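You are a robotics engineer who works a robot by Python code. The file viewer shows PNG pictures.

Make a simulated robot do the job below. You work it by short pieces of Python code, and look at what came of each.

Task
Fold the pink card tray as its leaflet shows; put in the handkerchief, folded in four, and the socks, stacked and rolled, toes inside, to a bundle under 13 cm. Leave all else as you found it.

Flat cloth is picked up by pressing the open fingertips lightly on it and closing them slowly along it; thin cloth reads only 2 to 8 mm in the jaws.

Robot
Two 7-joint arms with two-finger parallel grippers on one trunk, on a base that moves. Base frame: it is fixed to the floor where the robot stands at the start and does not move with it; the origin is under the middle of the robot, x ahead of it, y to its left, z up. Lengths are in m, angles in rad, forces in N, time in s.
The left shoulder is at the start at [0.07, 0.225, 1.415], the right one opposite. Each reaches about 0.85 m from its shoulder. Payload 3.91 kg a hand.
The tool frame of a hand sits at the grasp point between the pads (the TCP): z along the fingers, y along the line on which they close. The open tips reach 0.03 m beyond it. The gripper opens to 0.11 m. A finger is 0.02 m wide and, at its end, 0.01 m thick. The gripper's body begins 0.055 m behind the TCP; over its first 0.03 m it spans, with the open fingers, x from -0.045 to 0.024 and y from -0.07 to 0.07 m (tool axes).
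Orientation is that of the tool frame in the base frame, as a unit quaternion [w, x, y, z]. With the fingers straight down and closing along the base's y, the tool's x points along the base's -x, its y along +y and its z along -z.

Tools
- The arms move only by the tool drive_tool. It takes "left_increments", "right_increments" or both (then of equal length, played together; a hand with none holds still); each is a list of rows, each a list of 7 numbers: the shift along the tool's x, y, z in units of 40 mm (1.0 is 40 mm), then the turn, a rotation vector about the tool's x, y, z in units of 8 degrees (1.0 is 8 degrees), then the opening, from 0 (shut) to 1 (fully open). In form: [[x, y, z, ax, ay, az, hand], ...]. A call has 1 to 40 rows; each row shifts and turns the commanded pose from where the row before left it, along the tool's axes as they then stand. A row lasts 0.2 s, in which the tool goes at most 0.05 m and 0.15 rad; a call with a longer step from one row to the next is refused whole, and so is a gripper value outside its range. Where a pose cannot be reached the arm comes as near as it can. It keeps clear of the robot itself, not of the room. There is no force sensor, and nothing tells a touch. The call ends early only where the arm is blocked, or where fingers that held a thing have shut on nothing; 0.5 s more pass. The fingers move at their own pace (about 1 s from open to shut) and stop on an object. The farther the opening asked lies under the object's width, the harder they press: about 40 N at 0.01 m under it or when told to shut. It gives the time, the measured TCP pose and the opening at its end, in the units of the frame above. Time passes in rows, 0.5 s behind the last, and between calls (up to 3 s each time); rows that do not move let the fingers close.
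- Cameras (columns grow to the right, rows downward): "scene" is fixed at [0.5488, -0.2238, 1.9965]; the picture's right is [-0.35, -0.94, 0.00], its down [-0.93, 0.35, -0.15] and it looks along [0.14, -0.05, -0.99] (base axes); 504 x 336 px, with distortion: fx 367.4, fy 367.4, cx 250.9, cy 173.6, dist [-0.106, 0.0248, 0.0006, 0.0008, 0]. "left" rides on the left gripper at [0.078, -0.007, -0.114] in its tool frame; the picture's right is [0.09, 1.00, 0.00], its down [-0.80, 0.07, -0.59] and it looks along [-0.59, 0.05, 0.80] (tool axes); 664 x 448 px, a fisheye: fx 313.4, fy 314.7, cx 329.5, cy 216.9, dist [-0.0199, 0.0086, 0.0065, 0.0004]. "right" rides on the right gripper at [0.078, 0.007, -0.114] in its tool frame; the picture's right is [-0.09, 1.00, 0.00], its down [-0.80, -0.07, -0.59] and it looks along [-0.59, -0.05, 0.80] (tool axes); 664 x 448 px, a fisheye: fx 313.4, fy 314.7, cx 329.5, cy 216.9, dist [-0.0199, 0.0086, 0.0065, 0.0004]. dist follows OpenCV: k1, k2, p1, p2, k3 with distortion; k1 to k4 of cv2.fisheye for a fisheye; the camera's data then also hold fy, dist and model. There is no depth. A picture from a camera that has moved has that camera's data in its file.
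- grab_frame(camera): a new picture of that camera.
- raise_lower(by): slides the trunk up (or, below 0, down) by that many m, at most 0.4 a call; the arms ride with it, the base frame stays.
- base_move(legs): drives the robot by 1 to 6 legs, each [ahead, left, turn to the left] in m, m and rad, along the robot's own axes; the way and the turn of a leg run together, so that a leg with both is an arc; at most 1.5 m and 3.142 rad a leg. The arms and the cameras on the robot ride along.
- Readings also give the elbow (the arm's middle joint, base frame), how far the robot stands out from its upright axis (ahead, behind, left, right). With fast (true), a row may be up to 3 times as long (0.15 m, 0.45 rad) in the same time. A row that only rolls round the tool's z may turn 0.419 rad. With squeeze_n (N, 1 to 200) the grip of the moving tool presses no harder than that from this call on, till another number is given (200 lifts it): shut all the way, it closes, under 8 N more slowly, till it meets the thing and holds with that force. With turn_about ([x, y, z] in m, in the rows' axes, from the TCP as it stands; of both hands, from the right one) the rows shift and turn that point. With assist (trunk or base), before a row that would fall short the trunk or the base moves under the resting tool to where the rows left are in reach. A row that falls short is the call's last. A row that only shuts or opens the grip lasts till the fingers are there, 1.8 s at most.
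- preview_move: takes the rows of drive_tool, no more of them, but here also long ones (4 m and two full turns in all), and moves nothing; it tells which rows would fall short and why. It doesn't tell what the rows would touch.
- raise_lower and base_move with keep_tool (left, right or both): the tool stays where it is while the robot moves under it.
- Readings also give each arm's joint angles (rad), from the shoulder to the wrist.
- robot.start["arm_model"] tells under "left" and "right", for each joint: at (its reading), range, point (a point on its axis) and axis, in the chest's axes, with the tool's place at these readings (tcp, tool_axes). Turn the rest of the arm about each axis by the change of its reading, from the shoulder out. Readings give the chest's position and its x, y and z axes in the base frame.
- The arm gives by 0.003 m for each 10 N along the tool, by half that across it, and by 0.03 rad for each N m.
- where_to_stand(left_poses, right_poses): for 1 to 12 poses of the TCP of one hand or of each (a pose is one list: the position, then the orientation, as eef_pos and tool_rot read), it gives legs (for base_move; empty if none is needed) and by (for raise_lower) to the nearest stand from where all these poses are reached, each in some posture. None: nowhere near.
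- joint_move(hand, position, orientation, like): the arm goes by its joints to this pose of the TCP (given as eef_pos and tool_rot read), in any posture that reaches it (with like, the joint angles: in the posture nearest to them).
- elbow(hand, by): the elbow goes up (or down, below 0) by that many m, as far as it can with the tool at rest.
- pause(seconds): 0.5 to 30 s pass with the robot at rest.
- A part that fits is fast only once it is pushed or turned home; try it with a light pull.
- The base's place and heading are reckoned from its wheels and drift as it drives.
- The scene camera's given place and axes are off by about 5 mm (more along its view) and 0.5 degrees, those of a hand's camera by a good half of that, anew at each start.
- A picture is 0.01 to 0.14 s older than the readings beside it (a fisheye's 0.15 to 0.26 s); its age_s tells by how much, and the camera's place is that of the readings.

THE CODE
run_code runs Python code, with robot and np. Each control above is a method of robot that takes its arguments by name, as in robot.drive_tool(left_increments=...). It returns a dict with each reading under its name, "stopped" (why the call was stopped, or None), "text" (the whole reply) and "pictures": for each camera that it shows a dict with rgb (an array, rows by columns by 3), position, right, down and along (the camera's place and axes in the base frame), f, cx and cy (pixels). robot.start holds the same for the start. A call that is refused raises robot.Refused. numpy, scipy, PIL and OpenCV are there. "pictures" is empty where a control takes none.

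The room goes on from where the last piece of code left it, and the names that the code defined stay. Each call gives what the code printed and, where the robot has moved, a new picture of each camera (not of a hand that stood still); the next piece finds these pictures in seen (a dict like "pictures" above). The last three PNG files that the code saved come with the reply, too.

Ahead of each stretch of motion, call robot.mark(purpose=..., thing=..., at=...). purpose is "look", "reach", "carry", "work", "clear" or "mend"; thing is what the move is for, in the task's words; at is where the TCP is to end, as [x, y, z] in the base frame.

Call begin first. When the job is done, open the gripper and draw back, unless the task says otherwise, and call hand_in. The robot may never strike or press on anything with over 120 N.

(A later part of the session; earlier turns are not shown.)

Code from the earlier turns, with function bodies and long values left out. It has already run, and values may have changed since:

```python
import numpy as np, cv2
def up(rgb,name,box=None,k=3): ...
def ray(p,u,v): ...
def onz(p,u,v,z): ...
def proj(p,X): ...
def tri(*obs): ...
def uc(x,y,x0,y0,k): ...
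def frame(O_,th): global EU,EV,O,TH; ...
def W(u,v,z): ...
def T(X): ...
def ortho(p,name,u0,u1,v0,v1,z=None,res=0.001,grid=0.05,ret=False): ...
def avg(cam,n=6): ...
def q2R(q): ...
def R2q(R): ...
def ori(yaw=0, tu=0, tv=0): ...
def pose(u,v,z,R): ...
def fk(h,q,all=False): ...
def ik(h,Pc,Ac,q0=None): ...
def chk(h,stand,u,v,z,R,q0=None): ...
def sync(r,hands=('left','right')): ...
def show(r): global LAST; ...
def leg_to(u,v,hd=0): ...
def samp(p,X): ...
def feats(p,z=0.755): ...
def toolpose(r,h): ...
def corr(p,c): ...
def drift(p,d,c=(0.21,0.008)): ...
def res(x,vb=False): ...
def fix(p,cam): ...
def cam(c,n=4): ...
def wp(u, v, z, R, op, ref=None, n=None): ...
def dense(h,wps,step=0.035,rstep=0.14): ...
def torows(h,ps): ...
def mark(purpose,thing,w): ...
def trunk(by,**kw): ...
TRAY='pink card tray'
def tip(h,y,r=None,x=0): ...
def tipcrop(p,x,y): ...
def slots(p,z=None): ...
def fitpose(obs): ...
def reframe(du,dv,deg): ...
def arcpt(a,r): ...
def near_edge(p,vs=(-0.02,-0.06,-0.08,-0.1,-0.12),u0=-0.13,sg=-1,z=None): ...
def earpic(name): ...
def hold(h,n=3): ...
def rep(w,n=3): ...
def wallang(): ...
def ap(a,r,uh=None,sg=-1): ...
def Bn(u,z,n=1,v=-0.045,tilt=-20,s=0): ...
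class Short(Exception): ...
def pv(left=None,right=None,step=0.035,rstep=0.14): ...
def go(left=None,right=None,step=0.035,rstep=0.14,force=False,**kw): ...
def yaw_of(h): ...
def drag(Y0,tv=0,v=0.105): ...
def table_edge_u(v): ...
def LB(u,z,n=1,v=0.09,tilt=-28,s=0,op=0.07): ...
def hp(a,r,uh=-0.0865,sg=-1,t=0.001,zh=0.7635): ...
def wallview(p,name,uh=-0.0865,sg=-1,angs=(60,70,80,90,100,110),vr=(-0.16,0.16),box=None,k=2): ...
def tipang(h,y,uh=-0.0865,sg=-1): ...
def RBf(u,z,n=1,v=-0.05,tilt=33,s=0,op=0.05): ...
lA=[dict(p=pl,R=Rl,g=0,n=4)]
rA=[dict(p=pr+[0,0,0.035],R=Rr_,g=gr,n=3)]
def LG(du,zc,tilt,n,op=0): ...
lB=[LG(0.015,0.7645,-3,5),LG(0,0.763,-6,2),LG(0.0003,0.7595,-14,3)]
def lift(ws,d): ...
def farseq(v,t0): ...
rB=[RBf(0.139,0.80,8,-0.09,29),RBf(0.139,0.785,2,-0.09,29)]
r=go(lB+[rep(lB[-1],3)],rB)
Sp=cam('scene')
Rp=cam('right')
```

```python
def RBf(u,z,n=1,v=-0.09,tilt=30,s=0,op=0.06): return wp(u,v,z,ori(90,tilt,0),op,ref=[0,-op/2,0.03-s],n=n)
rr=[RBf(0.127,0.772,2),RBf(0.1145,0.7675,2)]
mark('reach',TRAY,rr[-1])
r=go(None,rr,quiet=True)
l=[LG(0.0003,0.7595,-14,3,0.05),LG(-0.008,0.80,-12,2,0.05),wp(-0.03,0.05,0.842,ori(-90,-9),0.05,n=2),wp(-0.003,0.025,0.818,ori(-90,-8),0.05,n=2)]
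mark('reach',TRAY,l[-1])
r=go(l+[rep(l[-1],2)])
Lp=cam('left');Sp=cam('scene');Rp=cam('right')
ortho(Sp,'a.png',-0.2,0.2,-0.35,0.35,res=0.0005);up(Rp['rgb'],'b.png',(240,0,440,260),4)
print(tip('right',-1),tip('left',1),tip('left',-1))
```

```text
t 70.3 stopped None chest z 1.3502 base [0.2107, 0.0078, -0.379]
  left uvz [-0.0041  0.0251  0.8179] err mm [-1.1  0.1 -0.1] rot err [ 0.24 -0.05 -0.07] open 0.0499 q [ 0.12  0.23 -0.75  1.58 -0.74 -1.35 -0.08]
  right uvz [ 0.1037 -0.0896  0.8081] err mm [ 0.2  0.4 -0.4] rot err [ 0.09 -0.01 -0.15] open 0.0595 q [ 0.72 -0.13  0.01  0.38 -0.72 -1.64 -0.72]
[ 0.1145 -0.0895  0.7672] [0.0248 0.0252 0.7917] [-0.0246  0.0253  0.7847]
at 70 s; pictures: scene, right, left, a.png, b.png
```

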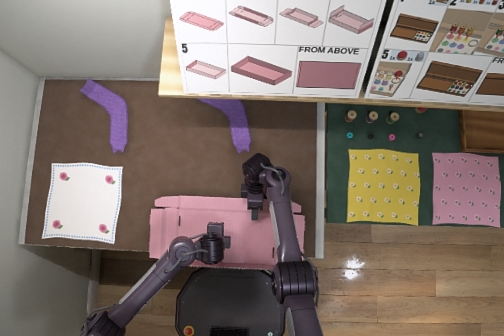

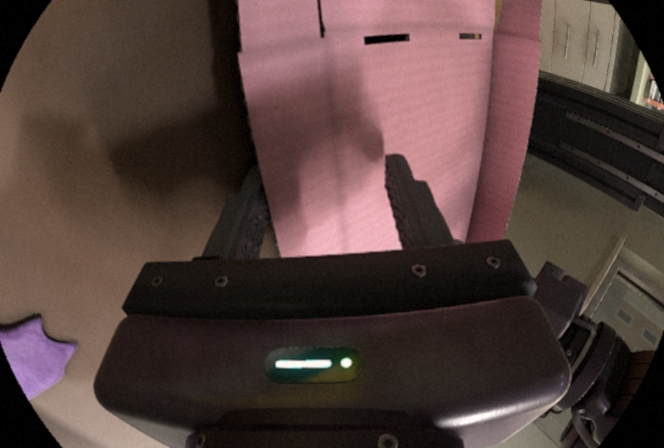

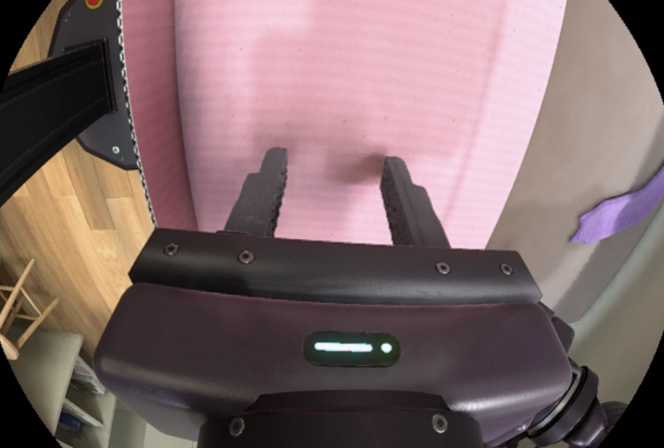

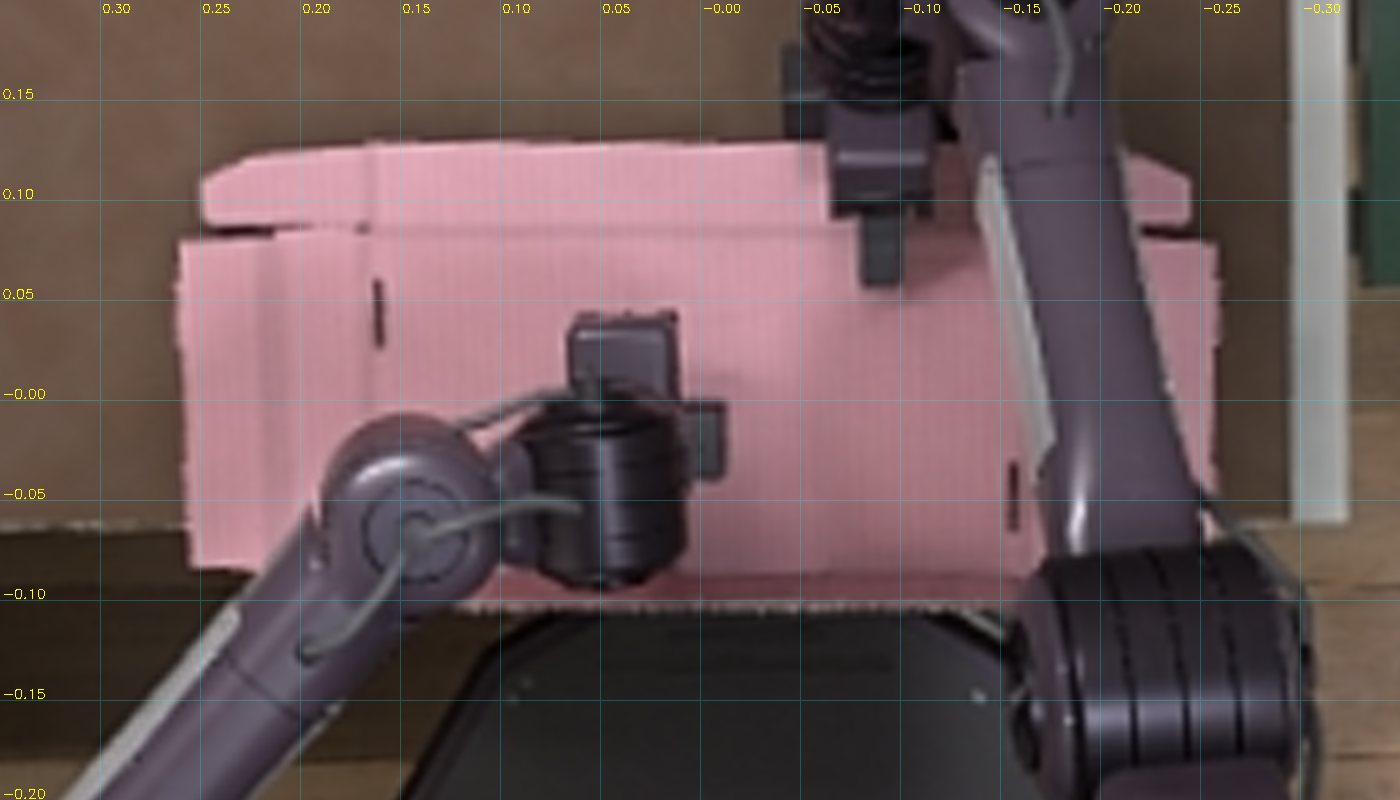

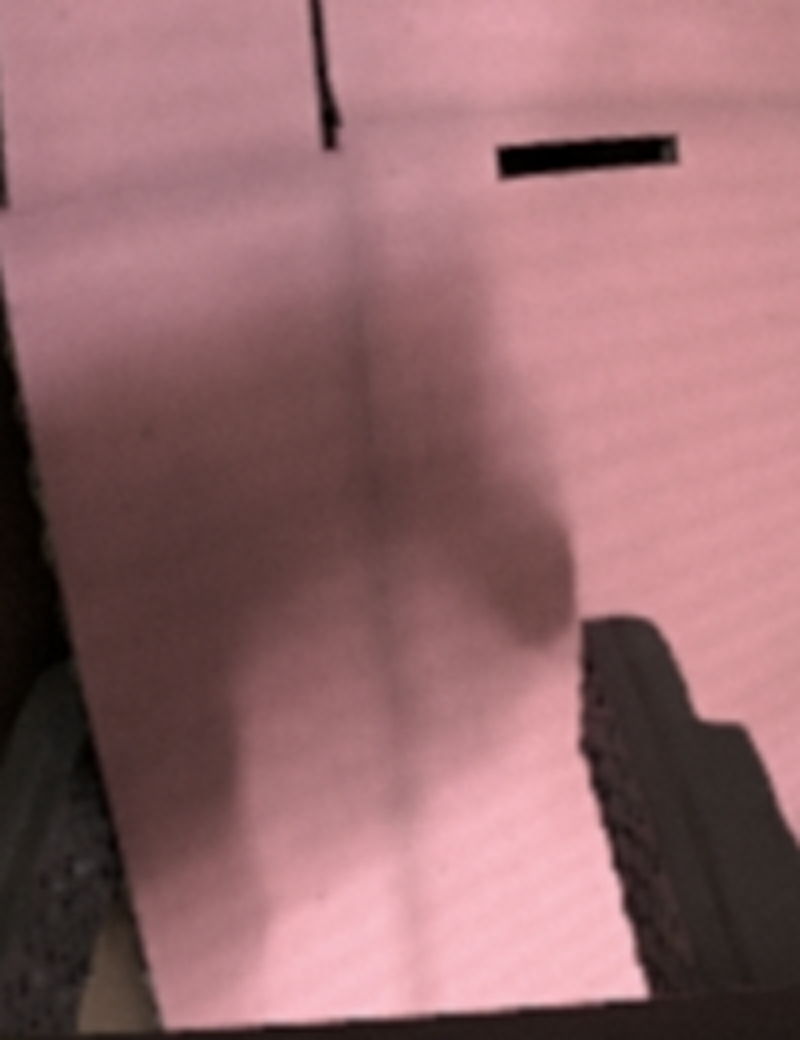

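```python
def LH(z,t,n,u=0.003,v=0.02,op=0.05): return wp(u,v,z,ori(-90,t,0),op,ref=[0,0,0.03],n=n)
l=[LH(0.776,-8,1),LH(0.766,-6,2),LH(0.756,-3,2),LH(0.747,0.5,2)]
rr=[RBf(0.1145,0.7675,2),RBf(0.1115,0.7685,4)]
mark('work',TRAY,l[-1])
r=go(l+[rep(l[-1],2)],rr)
Lp=cam('left');Sp=cam('scene');Rp=cam('right')
ortho(Sp,'a.png',-0.2,0.2,-0.35,0.35,res=0.0005)
print(tip('right',-1),tip('left',1),tip('left',-1))
for p in(Rp,Sp): print(np.array(slots(p)))
```

```text
t 72.2 stopped None chest z 1.3505 base [0.2107, 0.0079, -0.379]
  left uvz [0.0027 0.0201 0.7945] err mm [-0.6  0.1 17.5] rot err [ 0.22 -0.37 -0.12] open 0.0502 q [ 0.15  0.08 -0.61  1.36 -0.85 -1.38 -0.14]
  right uvz [ 0.1017 -0.0894  0.8089] err mm [ 1.2  0.6 -0.6] rot err [-0.04 -0.53 -0.35] open 0.0614 q [ 0.72 -0.13  0.    0.39 -0.72 -1.64 -0.72]
[ 0.1136 -0.0895  0.7677] [0.0277 0.0202 0.7644] [-0.0225  0.0203  0.7646]
[[ 0.0461 -0.1572  0.0404 -0.1557]]
[[-0.0461 -0.1572 -0.0478 -0.1568]
 [-0.0461 -0.1572 -0.0499 -0.1699]
 [ 0.0461  0.1572  0.0444  0.158 ]]
at 72 s; pictures: scene, left, a.png
```

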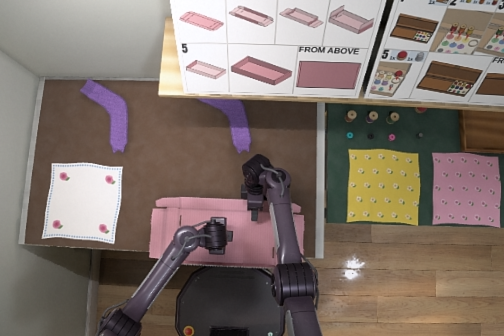

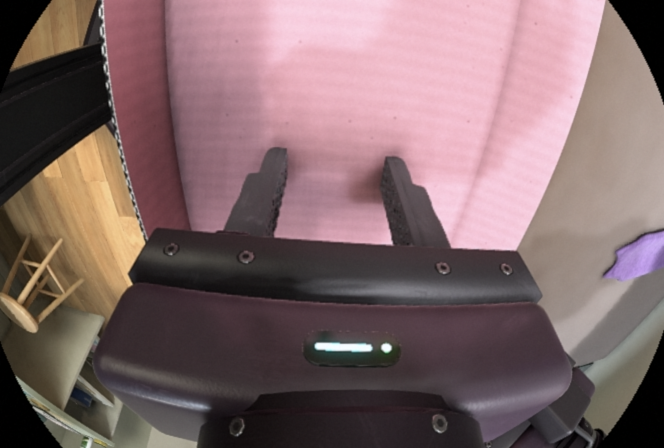

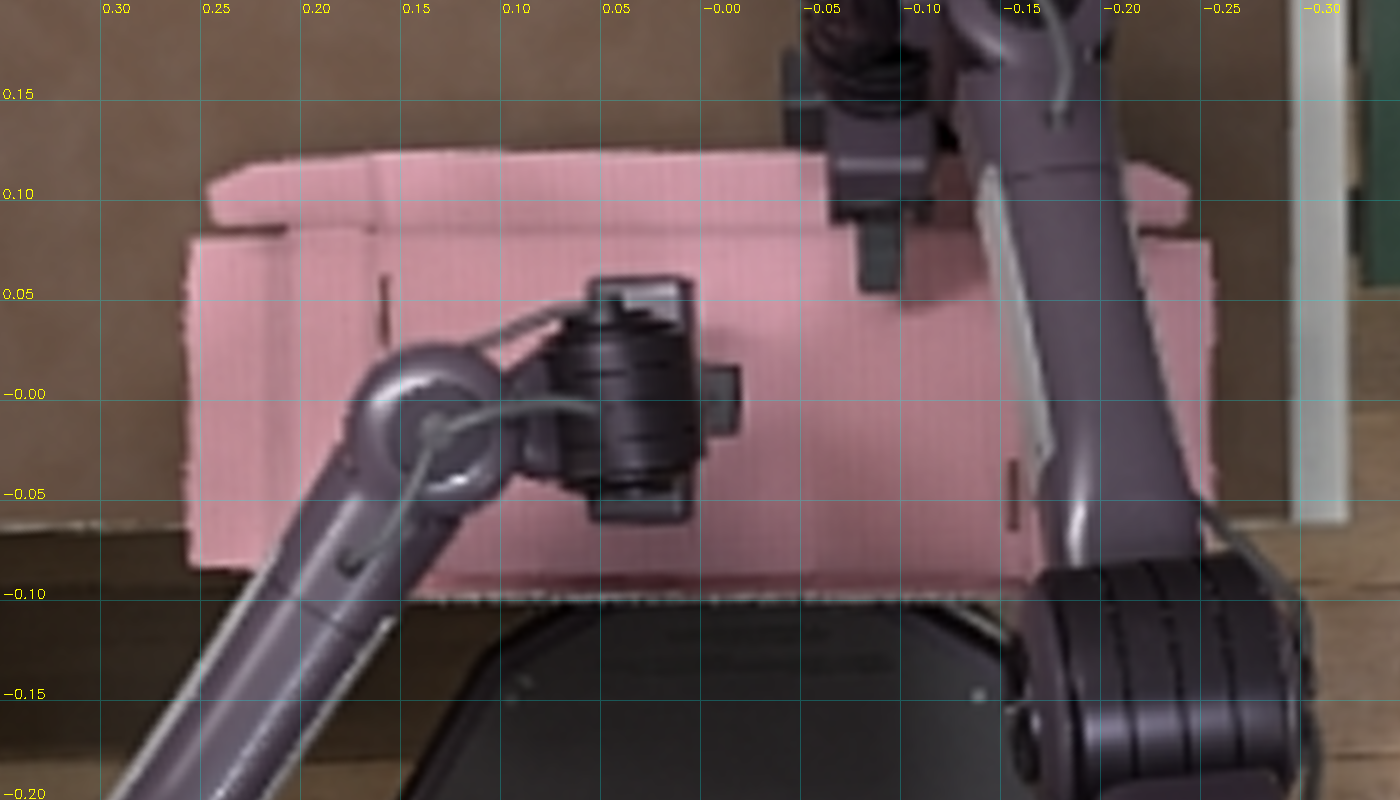

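```python
reframe(-0.0025,0,0)
def hf(a,r): return hp(a,r,0.0865,1)
rr=[RBf(*hf(a,0.0425),1,tilt=t,s=s_) for a,t,s_ in[(34,29,.016),(44,25,.013),(55,19,.010),(68,11,.008)]]
rr+=[RBf(*hf(a,0.036),1,tilt=t) for a,t in[(86,5),(104,1),(121,0),(137,0),(150,0),(160,0)]]
mark('work',TRAY,rr[-1])
r=go(None,rr+[rep(rr[-1],3)]);tipang('right',-1,0.0865,1)
```

```text
t 74.9 stopped None chest z 1.3504 base [0.2107, 0.0078, -0.379]
  left uvz [0.0054 0.0199 0.7945] err mm [-0.4 -0.1 17.5] rot err [ 0.16 -0.47 -0.28] open 0.0502 q [ 0.16  0.08 -0.6   1.35 -0.85 -1.37 -0.14]
  right uvz [ 0.0269 -0.0891  0.8154] err mm [3.9 0.9 8.6] rot err [ 0.24 -1.69 -0.53] open 0.0614 q [ 0.08  0.13 -0.36  1.48 -1.01 -1.4  -0.2 ]
tip [ 0.0585 -0.0893  0.7863] r 0.0362 angle 142.5
at 75 s; pictures: scene, right
```

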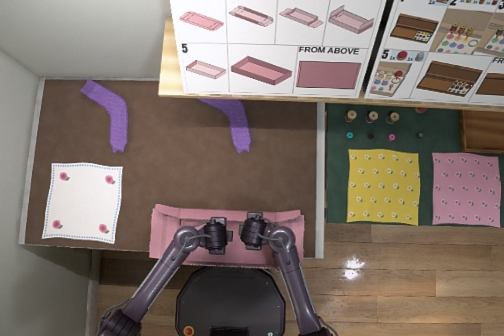

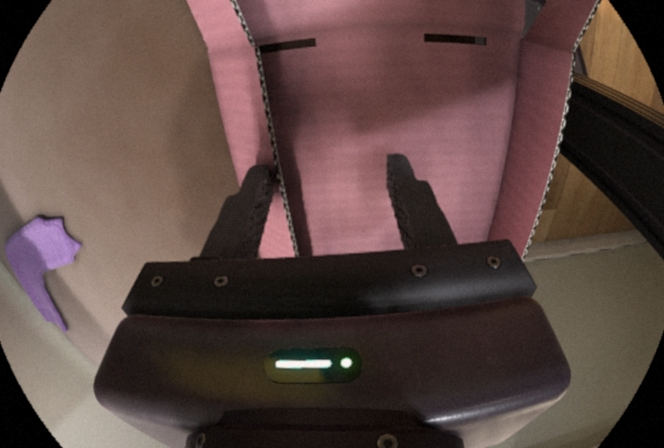

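```python
def F(u,v,h,n=1,R=None,op=0.0): return wp(u,v,0.7635+h,R if R is not None else ori(90),op,ref=[0,0,0.03],n=n)
rr=[RBf(*hf(135,0.038),1,tilt=0),RBf(*hf(108,0.041),1,tilt=0),F(0.075,-0.105,0.052,1,op=0.06),F(0.108,-0.15,0.060,2,op=0.03),F(0.132,-0.205,0.055,2)]
mark('reach',TRAY,rr[-1])
r=go(None,rr+[rep(rr[-1],3)])
Lp=cam('left');Sp=cam('scene');Rp=cam('right')
ortho(Sp,'a.png',-0.2,0.2,-0.35,0.35,res=0.0005,z=0.80)
ortho(Rp,'b.png',-0.16,0.2,-0.3,-0.05,res=0.0003,z=0.80,grid=0.02)
```

```text
t 77.8 stopped None chest z 1.3504 base [0.2107, 0.0078, -0.379]
  left uvz [0.0054 0.0198 0.7946] err mm [-0.3 -0.2 17.6] rot err [ 0.22 -0.37 -0.28] open 0.0502 q [ 0.15  0.08 -0.6   1.35 -0.85 -1.37 -0.14]
  right uvz [ 0.1307 -0.2055  0.8478] err mm [-1.3 -0.5 -0.7] rot err [ 0.25 -0.03 -0.12] open 0.0 q [ 0.33  0.1   0.04  1.19 -1.16 -1.48 -0.48]
at 78 s; pictures: scene, right, a.png, b.png
```

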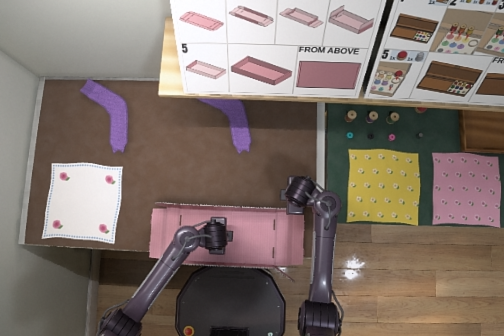

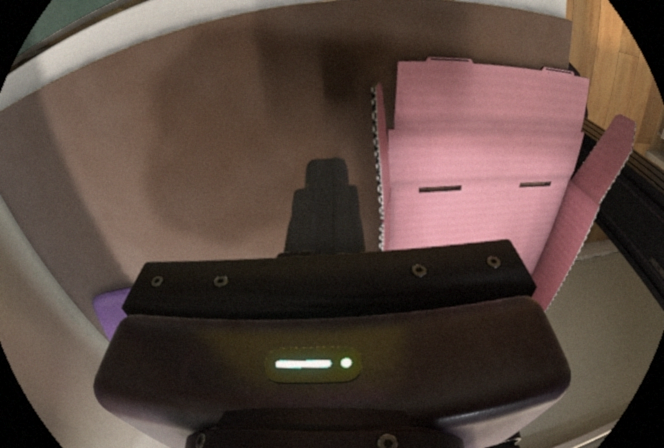

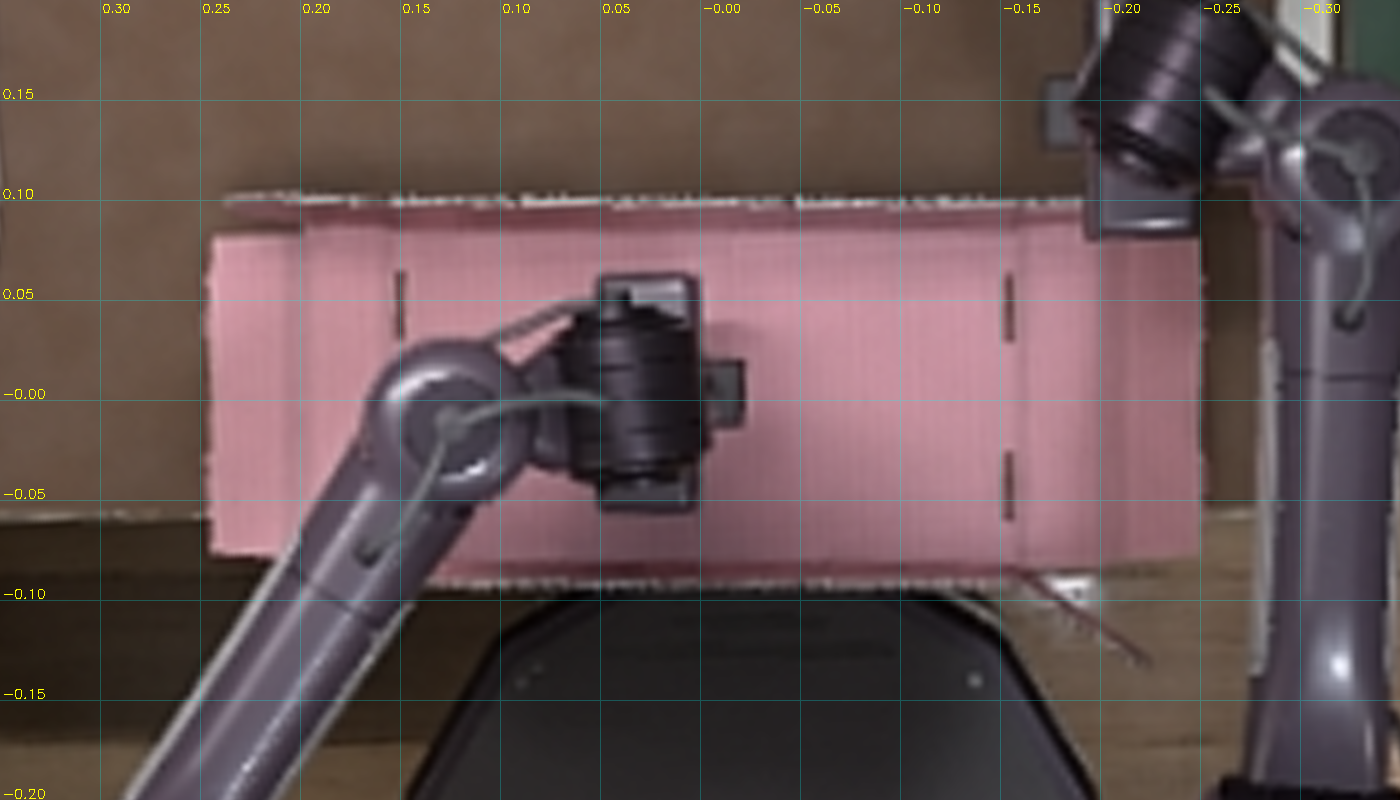

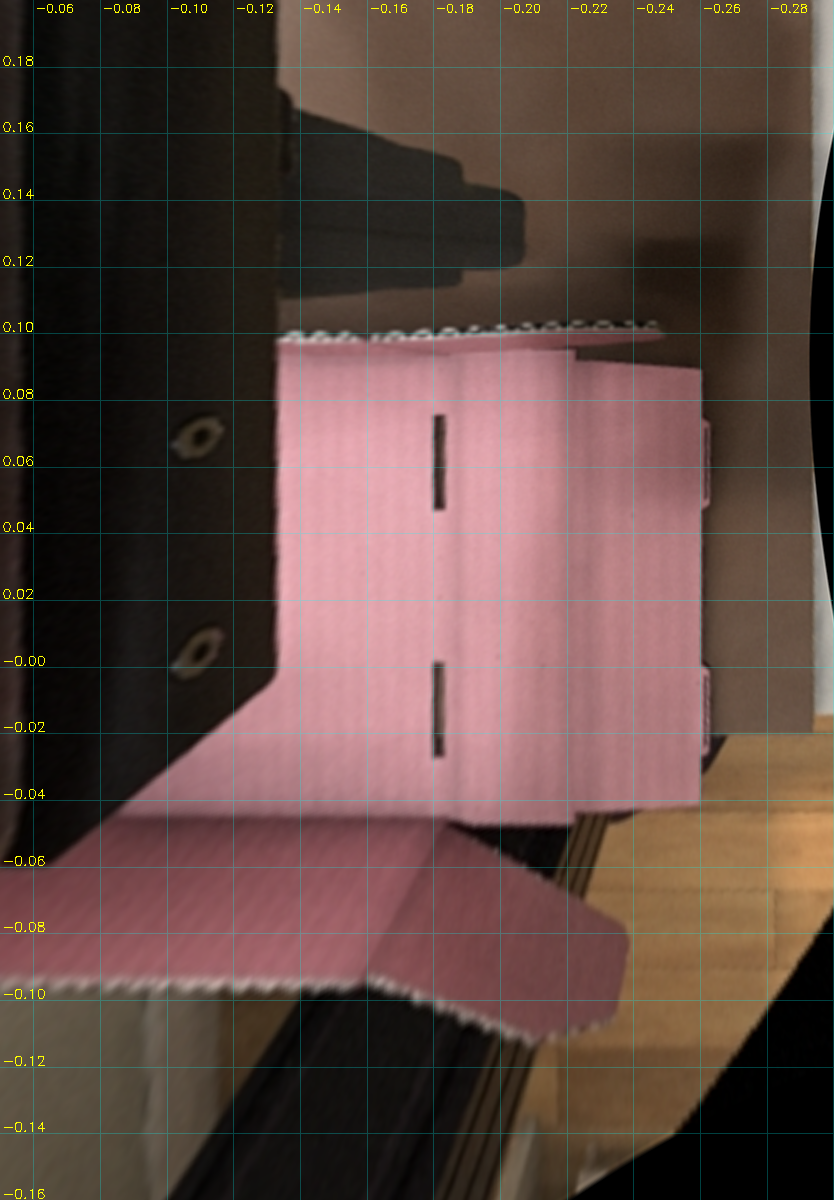

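```python
def earpt(phi,su,sv,u0,r=0.054,yaw90=True):
    f=np.radians(phi);d=np.array([-su*np.sin(f),sv*np.cos(f)]);n=np.array([-su*np.cos(f),-sv*np.sin(f)])
    a,b=(0.010,0.0092) if yaw90 else (0.0092,0.010)
    sup=a*abs(n[0])+b*abs(n[1])-0.002*min(abs(n[0]),abs(n[1]))
    return np.array([su*u0,sv*0.1605])+r*d-n*(sup+0.001)
rr=[F(*earpt(-20,1,-1,0.096),0.028,1),F(*earpt(-8,1,-1,0.096),0.02,1)]+[F(*earpt(a,1,-1,0.095),0.02,1) for a in(12,35,58,81,104,126,145,160)]
rr+=[F(*earpt(161,1,-1,0.095),0.02,1),F(*earpt(135,1,-1,0.095),0.024,1),F(*earpt(105,1,-1,0.095),0.036,1),F(*earpt(80,1,-1,0.095),0.06,1)]
rr+=[F(-0.06,-0.205,0.062,3),F(*earpt(-56,-1,-1,0.090),0.055,3)]
mark('work',TRAY,rr[9])
r=go(None,rr+[rep(rr[-1],2)])
Sp=cam('scene');Rp=cam('right')
ortho(Sp,'a.png',-0.2,0.2,-0.35,0.35,res=0.0005,z=0.80)
ortho(Rp,'b.png',-0.16,0.2,-0.3,-0.05,res=0.0003,z=0.80,grid=0.02)
```

```text
t 83.1 stopped None chest z 1.3499 base [0.2107, 0.0078, -0.379]
  left uvz [0.0057 0.0195 0.7946] err mm [-0.  -0.5 17.6] rot err [ 0.16 -0.47 -0.28] open 0.0502 q [ 0.16  0.08 -0.6   1.35 -0.86 -1.37 -0.14]
  right uvz [-0.1435 -0.1795  0.8487] err mm [-1.4  0.4  0.2] rot err [ 0.19 -0.13 -0.12] open 0.0 q [-0.59  0.2  -0.03  2.09 -1.05 -1.4  -0.38]
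at 83 s; pictures: scene, right, a.png, b.png
```

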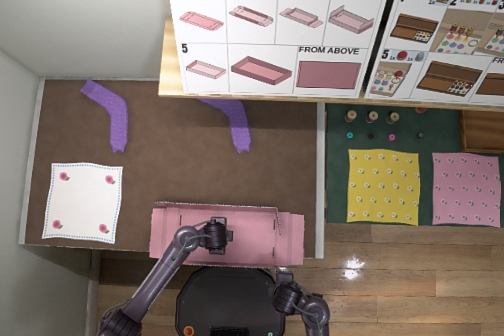

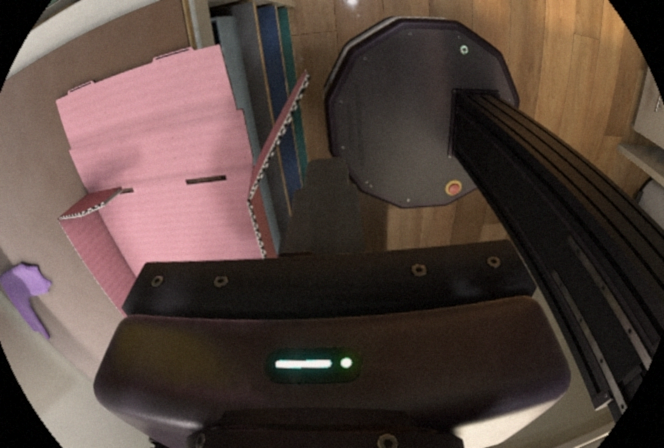

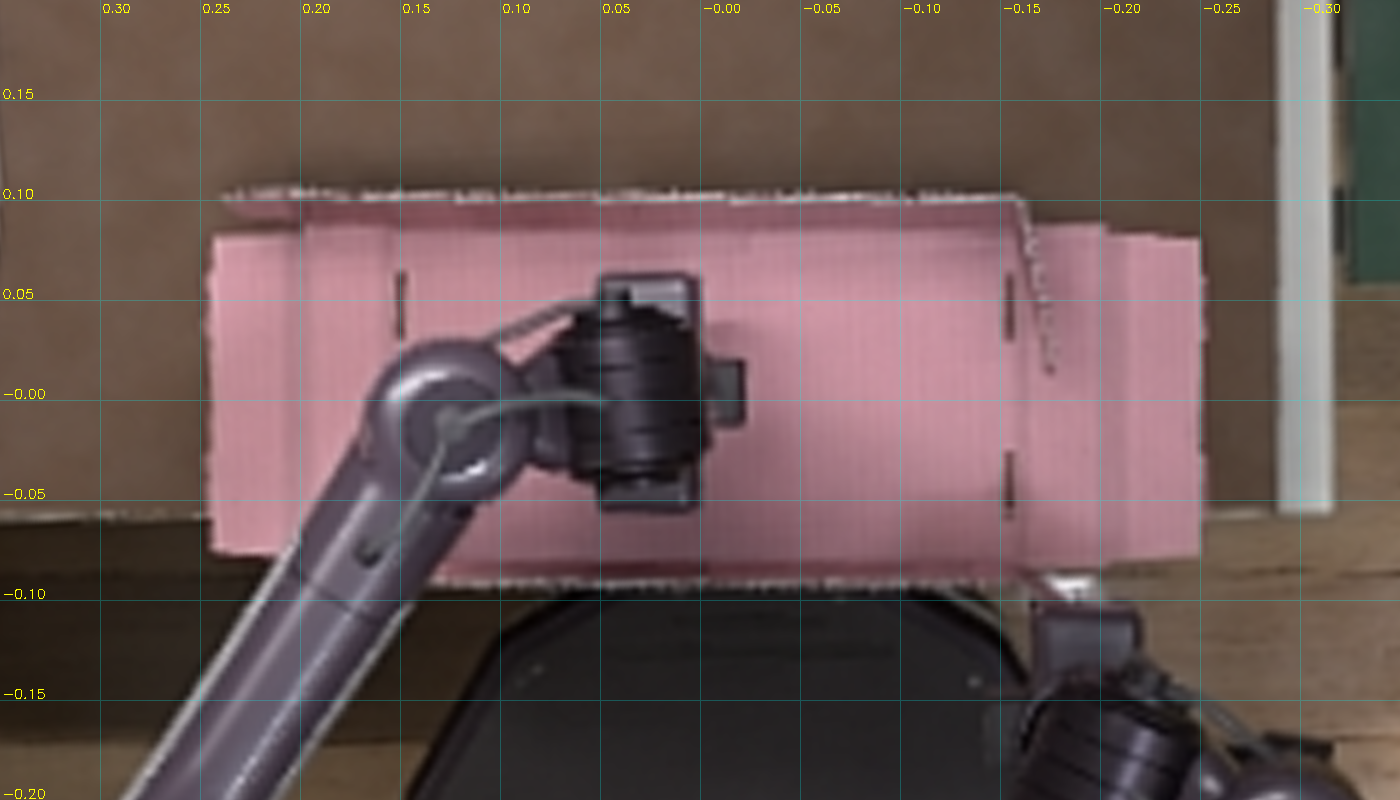

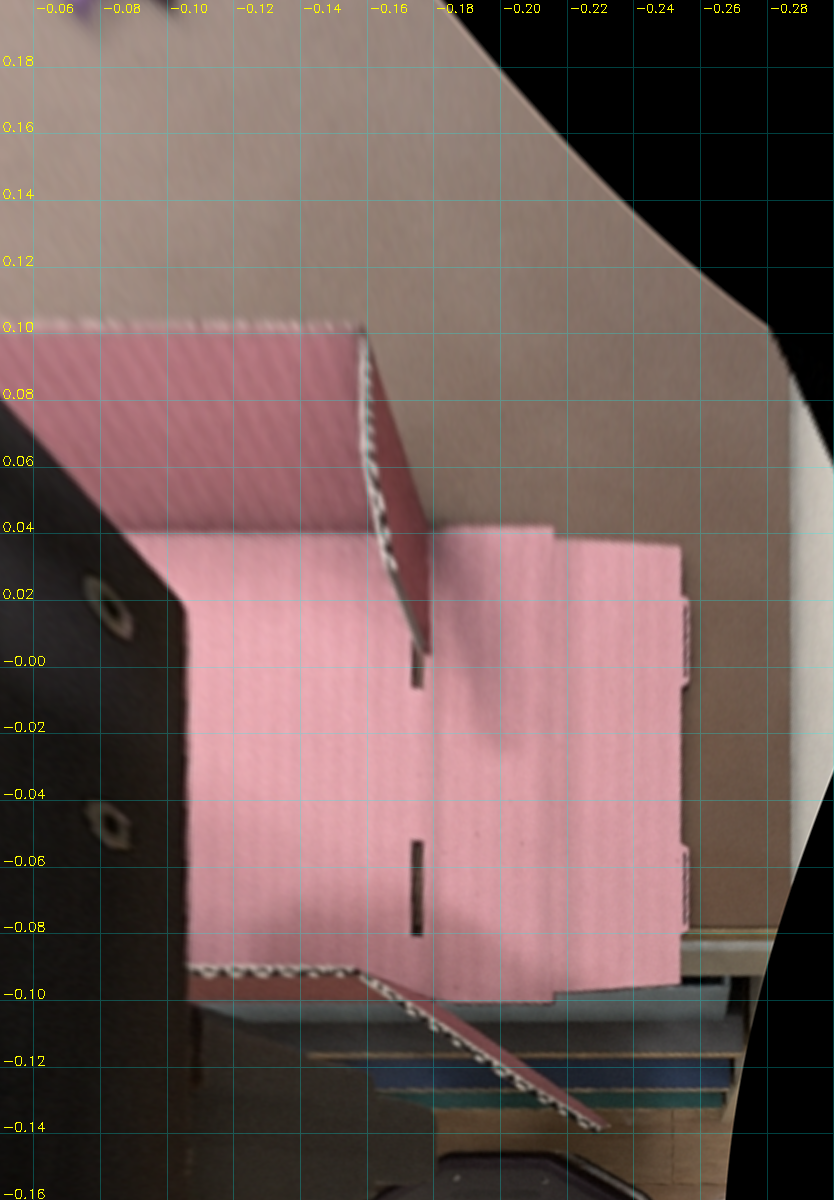

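```python
rr=[F(*earpt(-50,-1,-1,0.090),0.03,1),F(*earpt(-36,-1,-1,0.090),0.02,1)]+[F(*earpt(a,-1,-1,0.0895),0.02,1) for a in(-12,12,35,58,81,104,126,145,160)]
rr+=[F(*earpt(161,-1,-1,0.0895),0.02,1),F(*earpt(135,-1,-1,0.0895),0.024,1),F(*earpt(105,-1,-1,0.0895),0.036,1),F(*earpt(85,-1,-1,0.0895),0.06,1)]
rr+=[F(0.0,-0.15,0.068,2,op=0.05),F(0.062,-0.092,0.062,3,op=0.10)]
mark('work',TRAY,rr[10])
r=go(None,rr+[rep(rr[-1],3)])
Sp=cam('scene');Rp=cam('right')
ortho(Sp,'a.png',-0.2,0.2,-0.35,0.35,res=0.0005,z=0.80)
ortho(Rp,'b.png',-0.16,0.2,-0.3,-0.05,res=0.0003,z=0.80,grid=0.02)
```

```text
t 87.7 stopped None chest z 1.3499 base [0.2107, 0.0078, -0.379]
  left uvz [0.006  0.0193 0.7946] err mm [ 0.2 -0.7 17.6] rot err [ 0.09 -0.56 -0.28] open 0.0502 q [ 0.16  0.08 -0.6   1.35 -0.86 -1.37 -0.14]
  right uvz [ 0.0621 -0.0927  0.8552] err mm [ 0.1 -0.7 -0.3] rot err [ 0.    0.   -0.12] open 0.0996 q [ 0.11 -0.06 -0.13  1.48 -1.02 -1.62 -0.41]
at 88 s; pictures: scene, right, a.png, b.png
```

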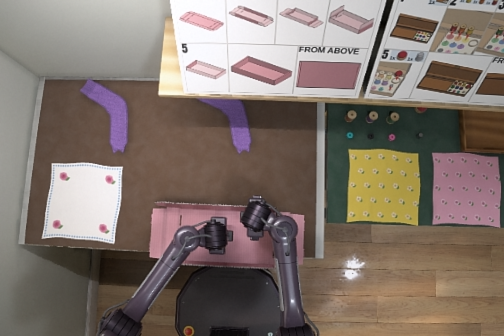

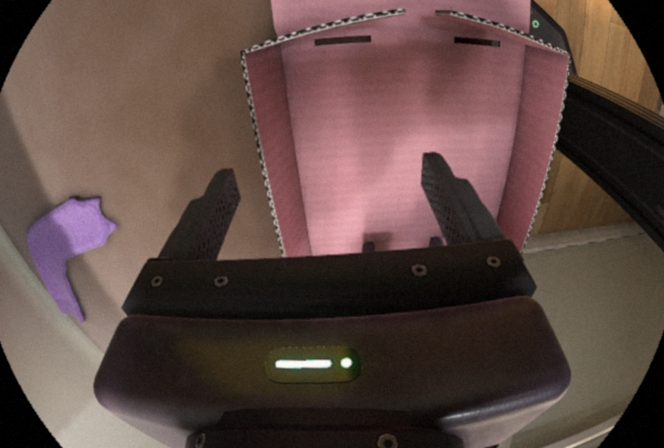

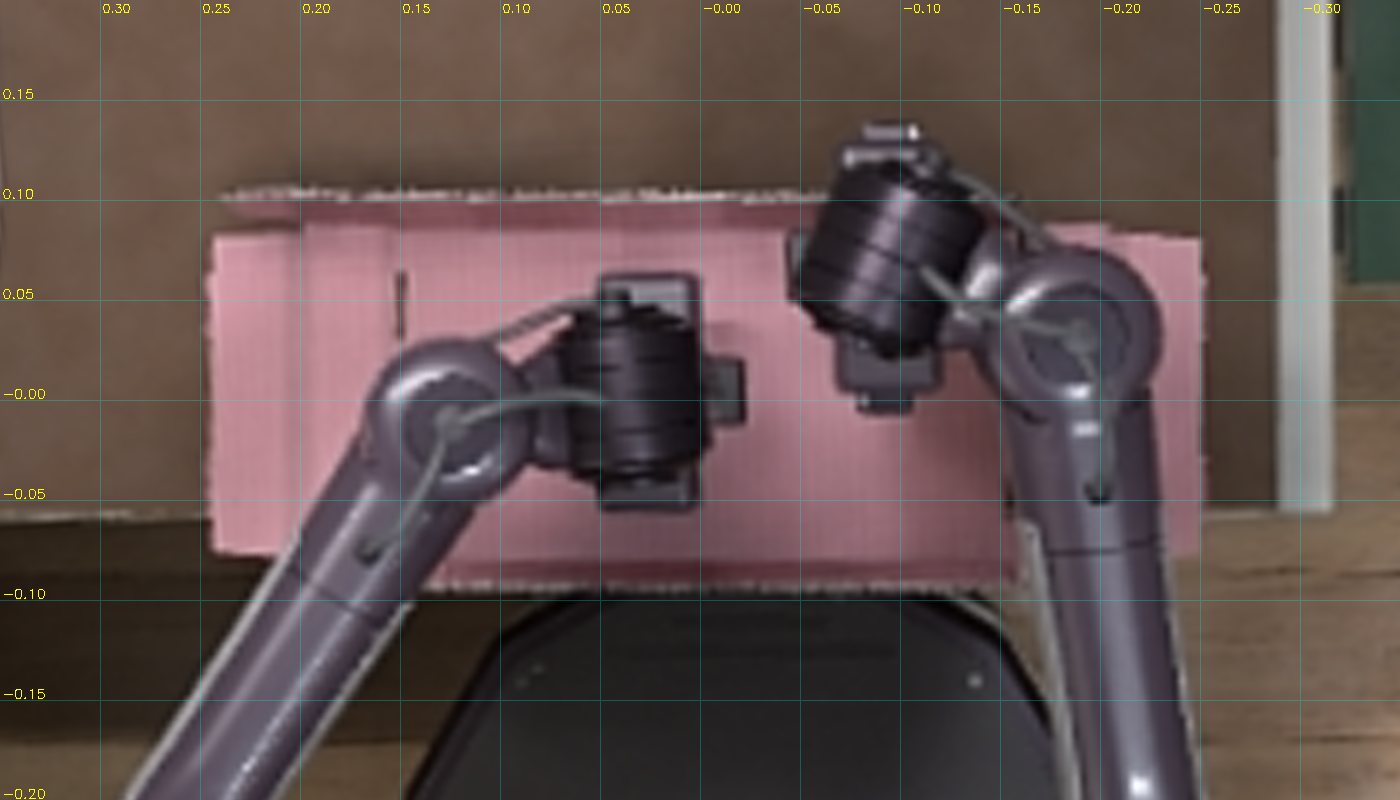

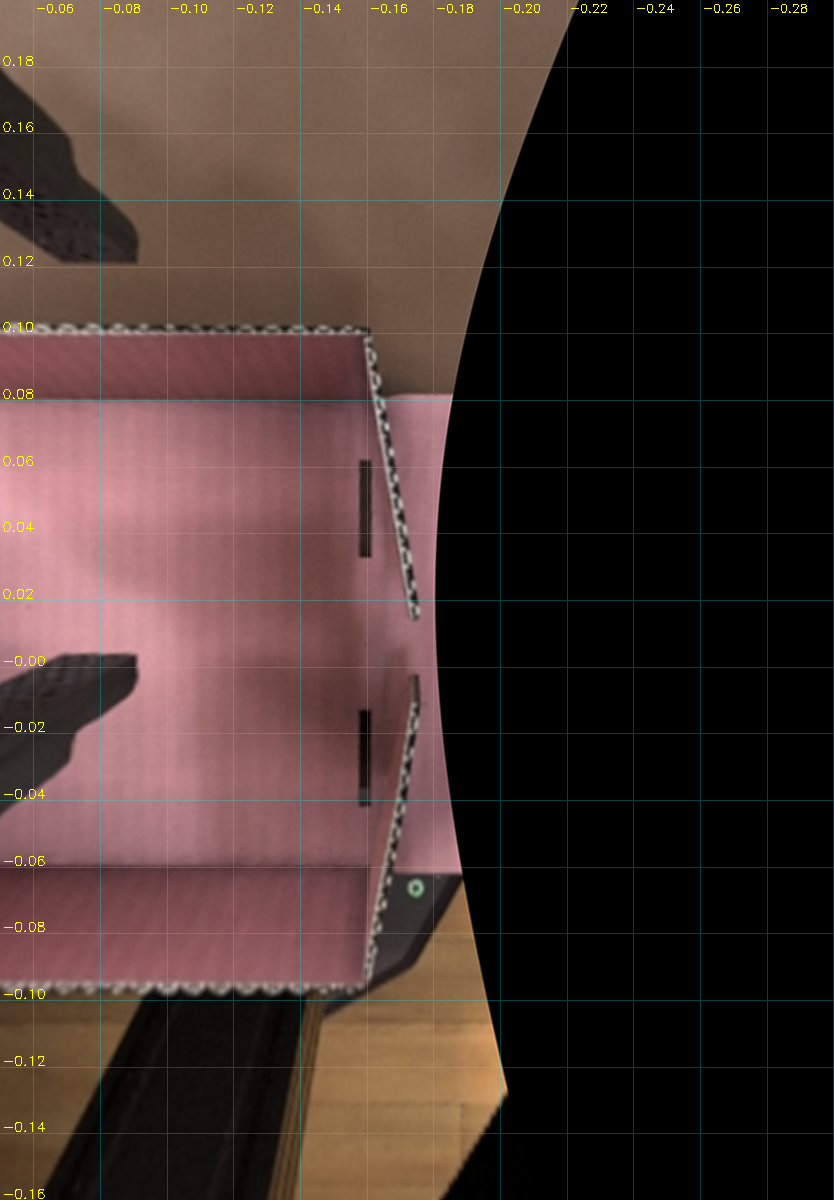

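```python
RH=ori(90,-3.5,0)
rr=[wp(0.060,-0.088,0.812,RH,0.10,n=2),wp(0.045,-0.088,0.803,RH,0.10,n=1),wp(0.038,-0.088,0.801,RH,0.10,n=1),wp(0.038,-0.088,0.7845,RH,0.10,n=2)]
mark('reach',TRAY,rr[-1])
r=go(None,rr,quiet=True)
RL=ori(-90)
l=[F(0.005,0.025,0.012,2,RL,0.05),F(0.04,0.09,0.058,2,RL,0.03),F(0.10,0.17,0.060,3,RL,0.0),F(*earpt(-26,1,1,0.088),0.050,1,RL)]
mark('reach',TRAY,l[-1])
r=go(l+[rep(l[-1],3)])
print(tip('right',1),tip('right',-1))
Sp=cam('scene');Lp=cam('left');Rp=cam('right')
ortho(Sp,'a.png',-0.2,0.2,-0.35,0.35,res=0.0005,z=0.80)
ortho(Lp,'b.png',-0.16,0.2,0.05,0.3,res=0.0003,z=0.80,grid=0.02)
for p in(Lp,Rp,Sp): print(np.array(slots(p)))
```

```text
t 92.3 stopped None chest z 1.3499 base [0.2107, 0.0078, -0.379]
  left uvz [0.1222 0.2034 0.8429] err mm [-1.3  0.2 -0.6] rot err [ 0.06  0.09 -0.28] open 0.0 q [ 0.29  0.08  0.02  1.24 -1.13 -1.49 -0.49]
  right uvz [ 0.0406 -0.0882  0.7951] err mm [ 2.6 -0.2 10.6] rot err [0.02 2.93 0.14] open 0.1001 q [ 0.12  0.13 -0.39  1.39 -0.88 -1.36 -0.31]
[-0.0092 -0.0883  0.7646] [ 0.0909 -0.0881  0.7656]
[[-0.0461  0.1572 -0.0424  0.1548]
 [ 0.0461  0.1572  0.0491  0.1544]]
[[ 0.0461 -0.1572  0.0461 -0.1568]]
[[-0.0461  0.1572 -0.0445  0.1569]
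 [ 0.0461  0.1572  0.0485  0.1573]]
at 92 s; pictures: scene, right, left, a.png, b.png
```

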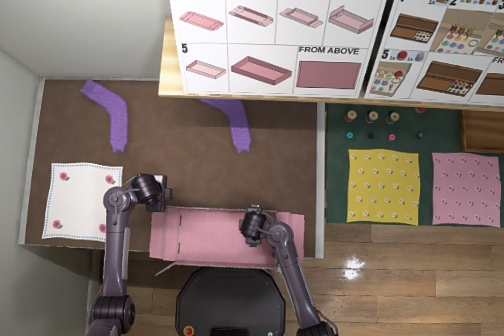

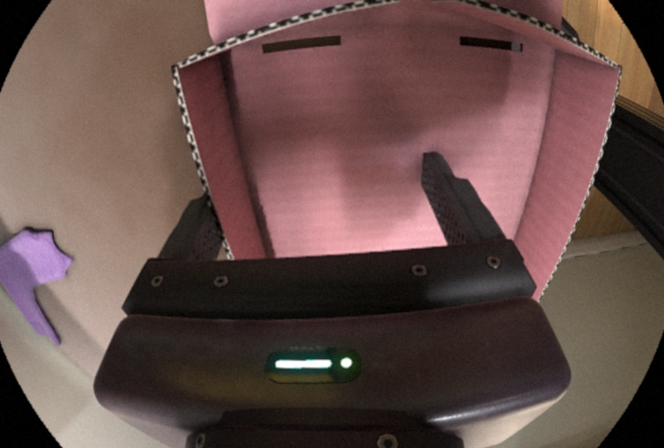

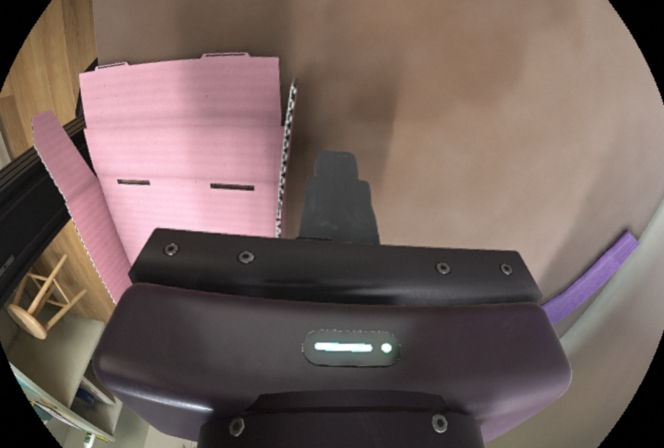

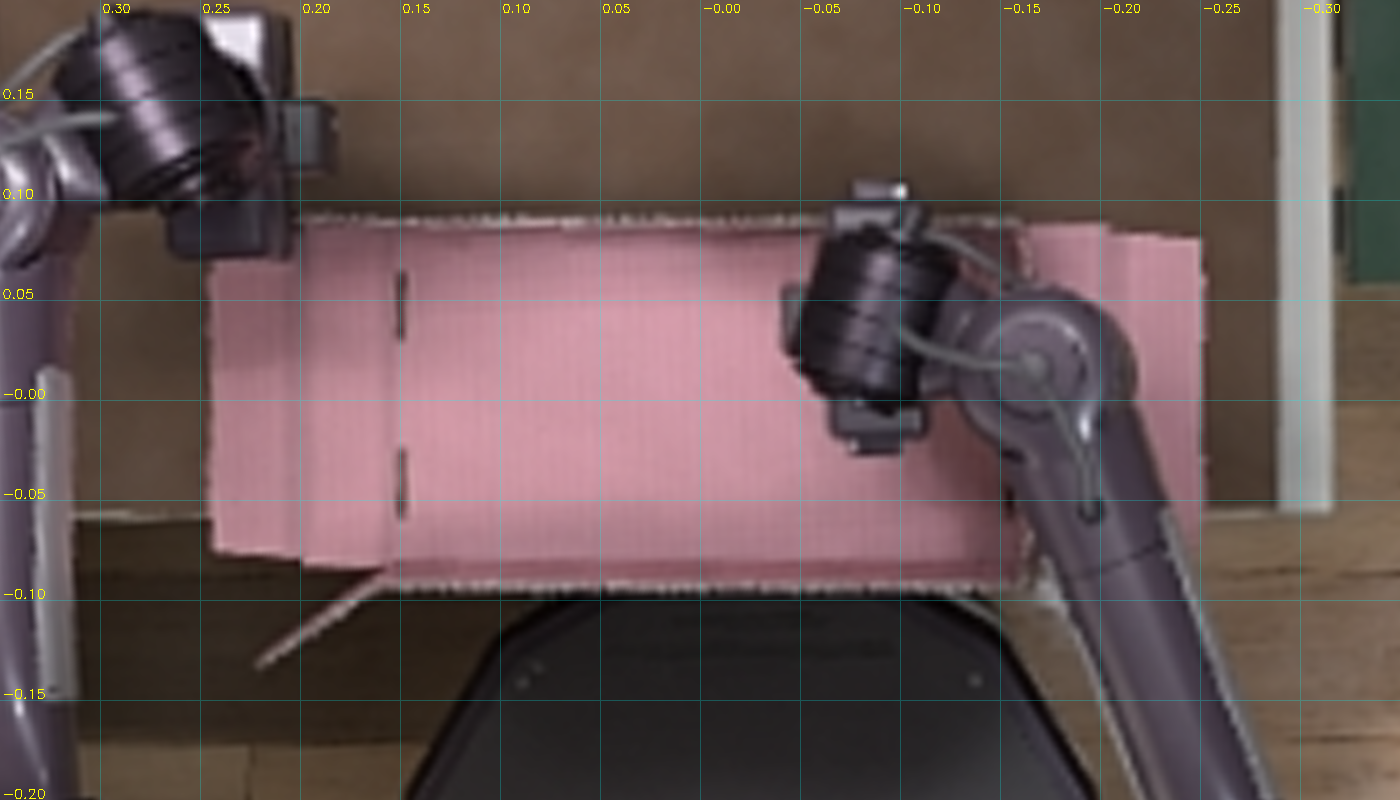

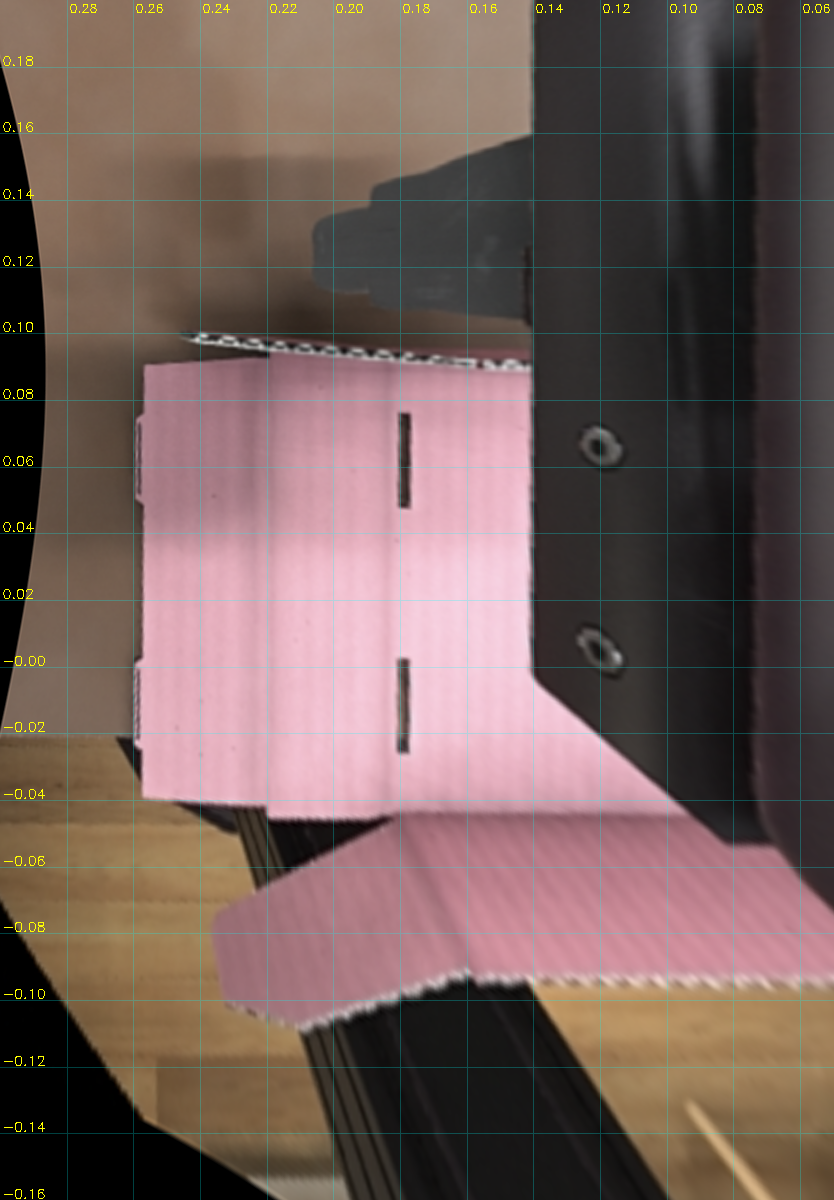

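```python
reframe(0.001,-0.0005,-0.35)
def earseq(su,sv,u0,R,a0):
    s_=[F(*earpt(a0-14,su,sv,u0),0.03,1,R),F(*earpt(a0,su,sv,u0),0.02,1,R)]
    s_+=[F(*earpt(a,su,sv,u0),0.02,1,R) for a in([-12] if a0<-20 else [])+[12,35,58,81,104,126,145,160,161]]
    return s_+[F(*earpt(135,su,sv,u0),0.024,1,R),F(*earpt(105,su,sv,u0),0.036,1,R),F(*earpt(82,su,sv,u0),0.056,1,R)]
l1=earseq(1,1,0.088,RL,-10)+[F(-0.06,0.205,0.06,3,RL),F(*earpt(-56,-1,1,0.091),0.055,3,RL)]
mark('work',TRAY,l1[9]);r=go(l1,quiet=True)
l2=earseq(-1,1,0.091,RL,-37)
mark('work',TRAY,l2[10]);r=go(l2,quiet=True)
def EB(h,v,z,n=1,u=-0.074,tilt=28,s=0,op=0.045,fing=1):
    # end work: fing=1 outer pad, -1 inner pad; v is the distance from the centre
    sg=1 if h=='left' else -1
    return wp(u,sg*v,z,ori(0,0,sg*tilt),op,ref=[0,sg*fing*op/2,0.03-s],n=n)
l3=[EB('left',0.268,0.79,12,tilt=26)]
l4=[EB('left',0.266,0.762,2),EB('left',0.2525,0.751,2)]+[EB('left',*hp(a,0.09,0.164,1),1,s=0.012,tilt=t,u=u) for a,t,u in[(0,28,-0.074),(10,28,-0.074),(25,25,-0.07),(40,18,-0.06),(55,10,-0.04),(70,4,-0.02),(85,0,0)]]
print(pv(l3+l4))
mark('reach',TRAY,l4[1]);r=go(l3+[rep(l3[-1],3)])
Sp=cam('scene');Lp=cam('left')
ortho(Sp,'a.png',-0.2,0.2,-0.35,0.35,res=0.0005,z=0.80)
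ortho(Lp,'b.png',-0.16,0.12,0.1,0.34,res=0.0003,grid=0.01)
```

```text
(23, "left hand would fall short: row 14, 15, 16, 17, 22, 23 (row 14: the arm would meet the robot's body; short by 0.014 m and 0.017 rad; another posture of the arm reaches the last pose; with assist the robot looks for a place from which the rows are in reach)")
t 106.3 stopped None chest z 1.3502 base [0.2107, 0.0078, -0.379]
  left uvz [-0.0751  0.2608  0.8269] err mm [-1.1 -0.1  0.1] rot err [-0.15  0.04 -0.01] open 0.045 q [-0.15 -0.17  0.31  1.67  1.38 -1.89 -1.73]
  right uvz [ 0.04   -0.0871  0.7951] err mm [ 2.5  0.2 10.6] rot err [-0.06  2.83  0.29] open 0.1001 q [ 0.12  0.14 -0.4   1.38 -0.88 -1.35 -0.32]
at 106 s; pictures: scene, left, a.png, b.png
```

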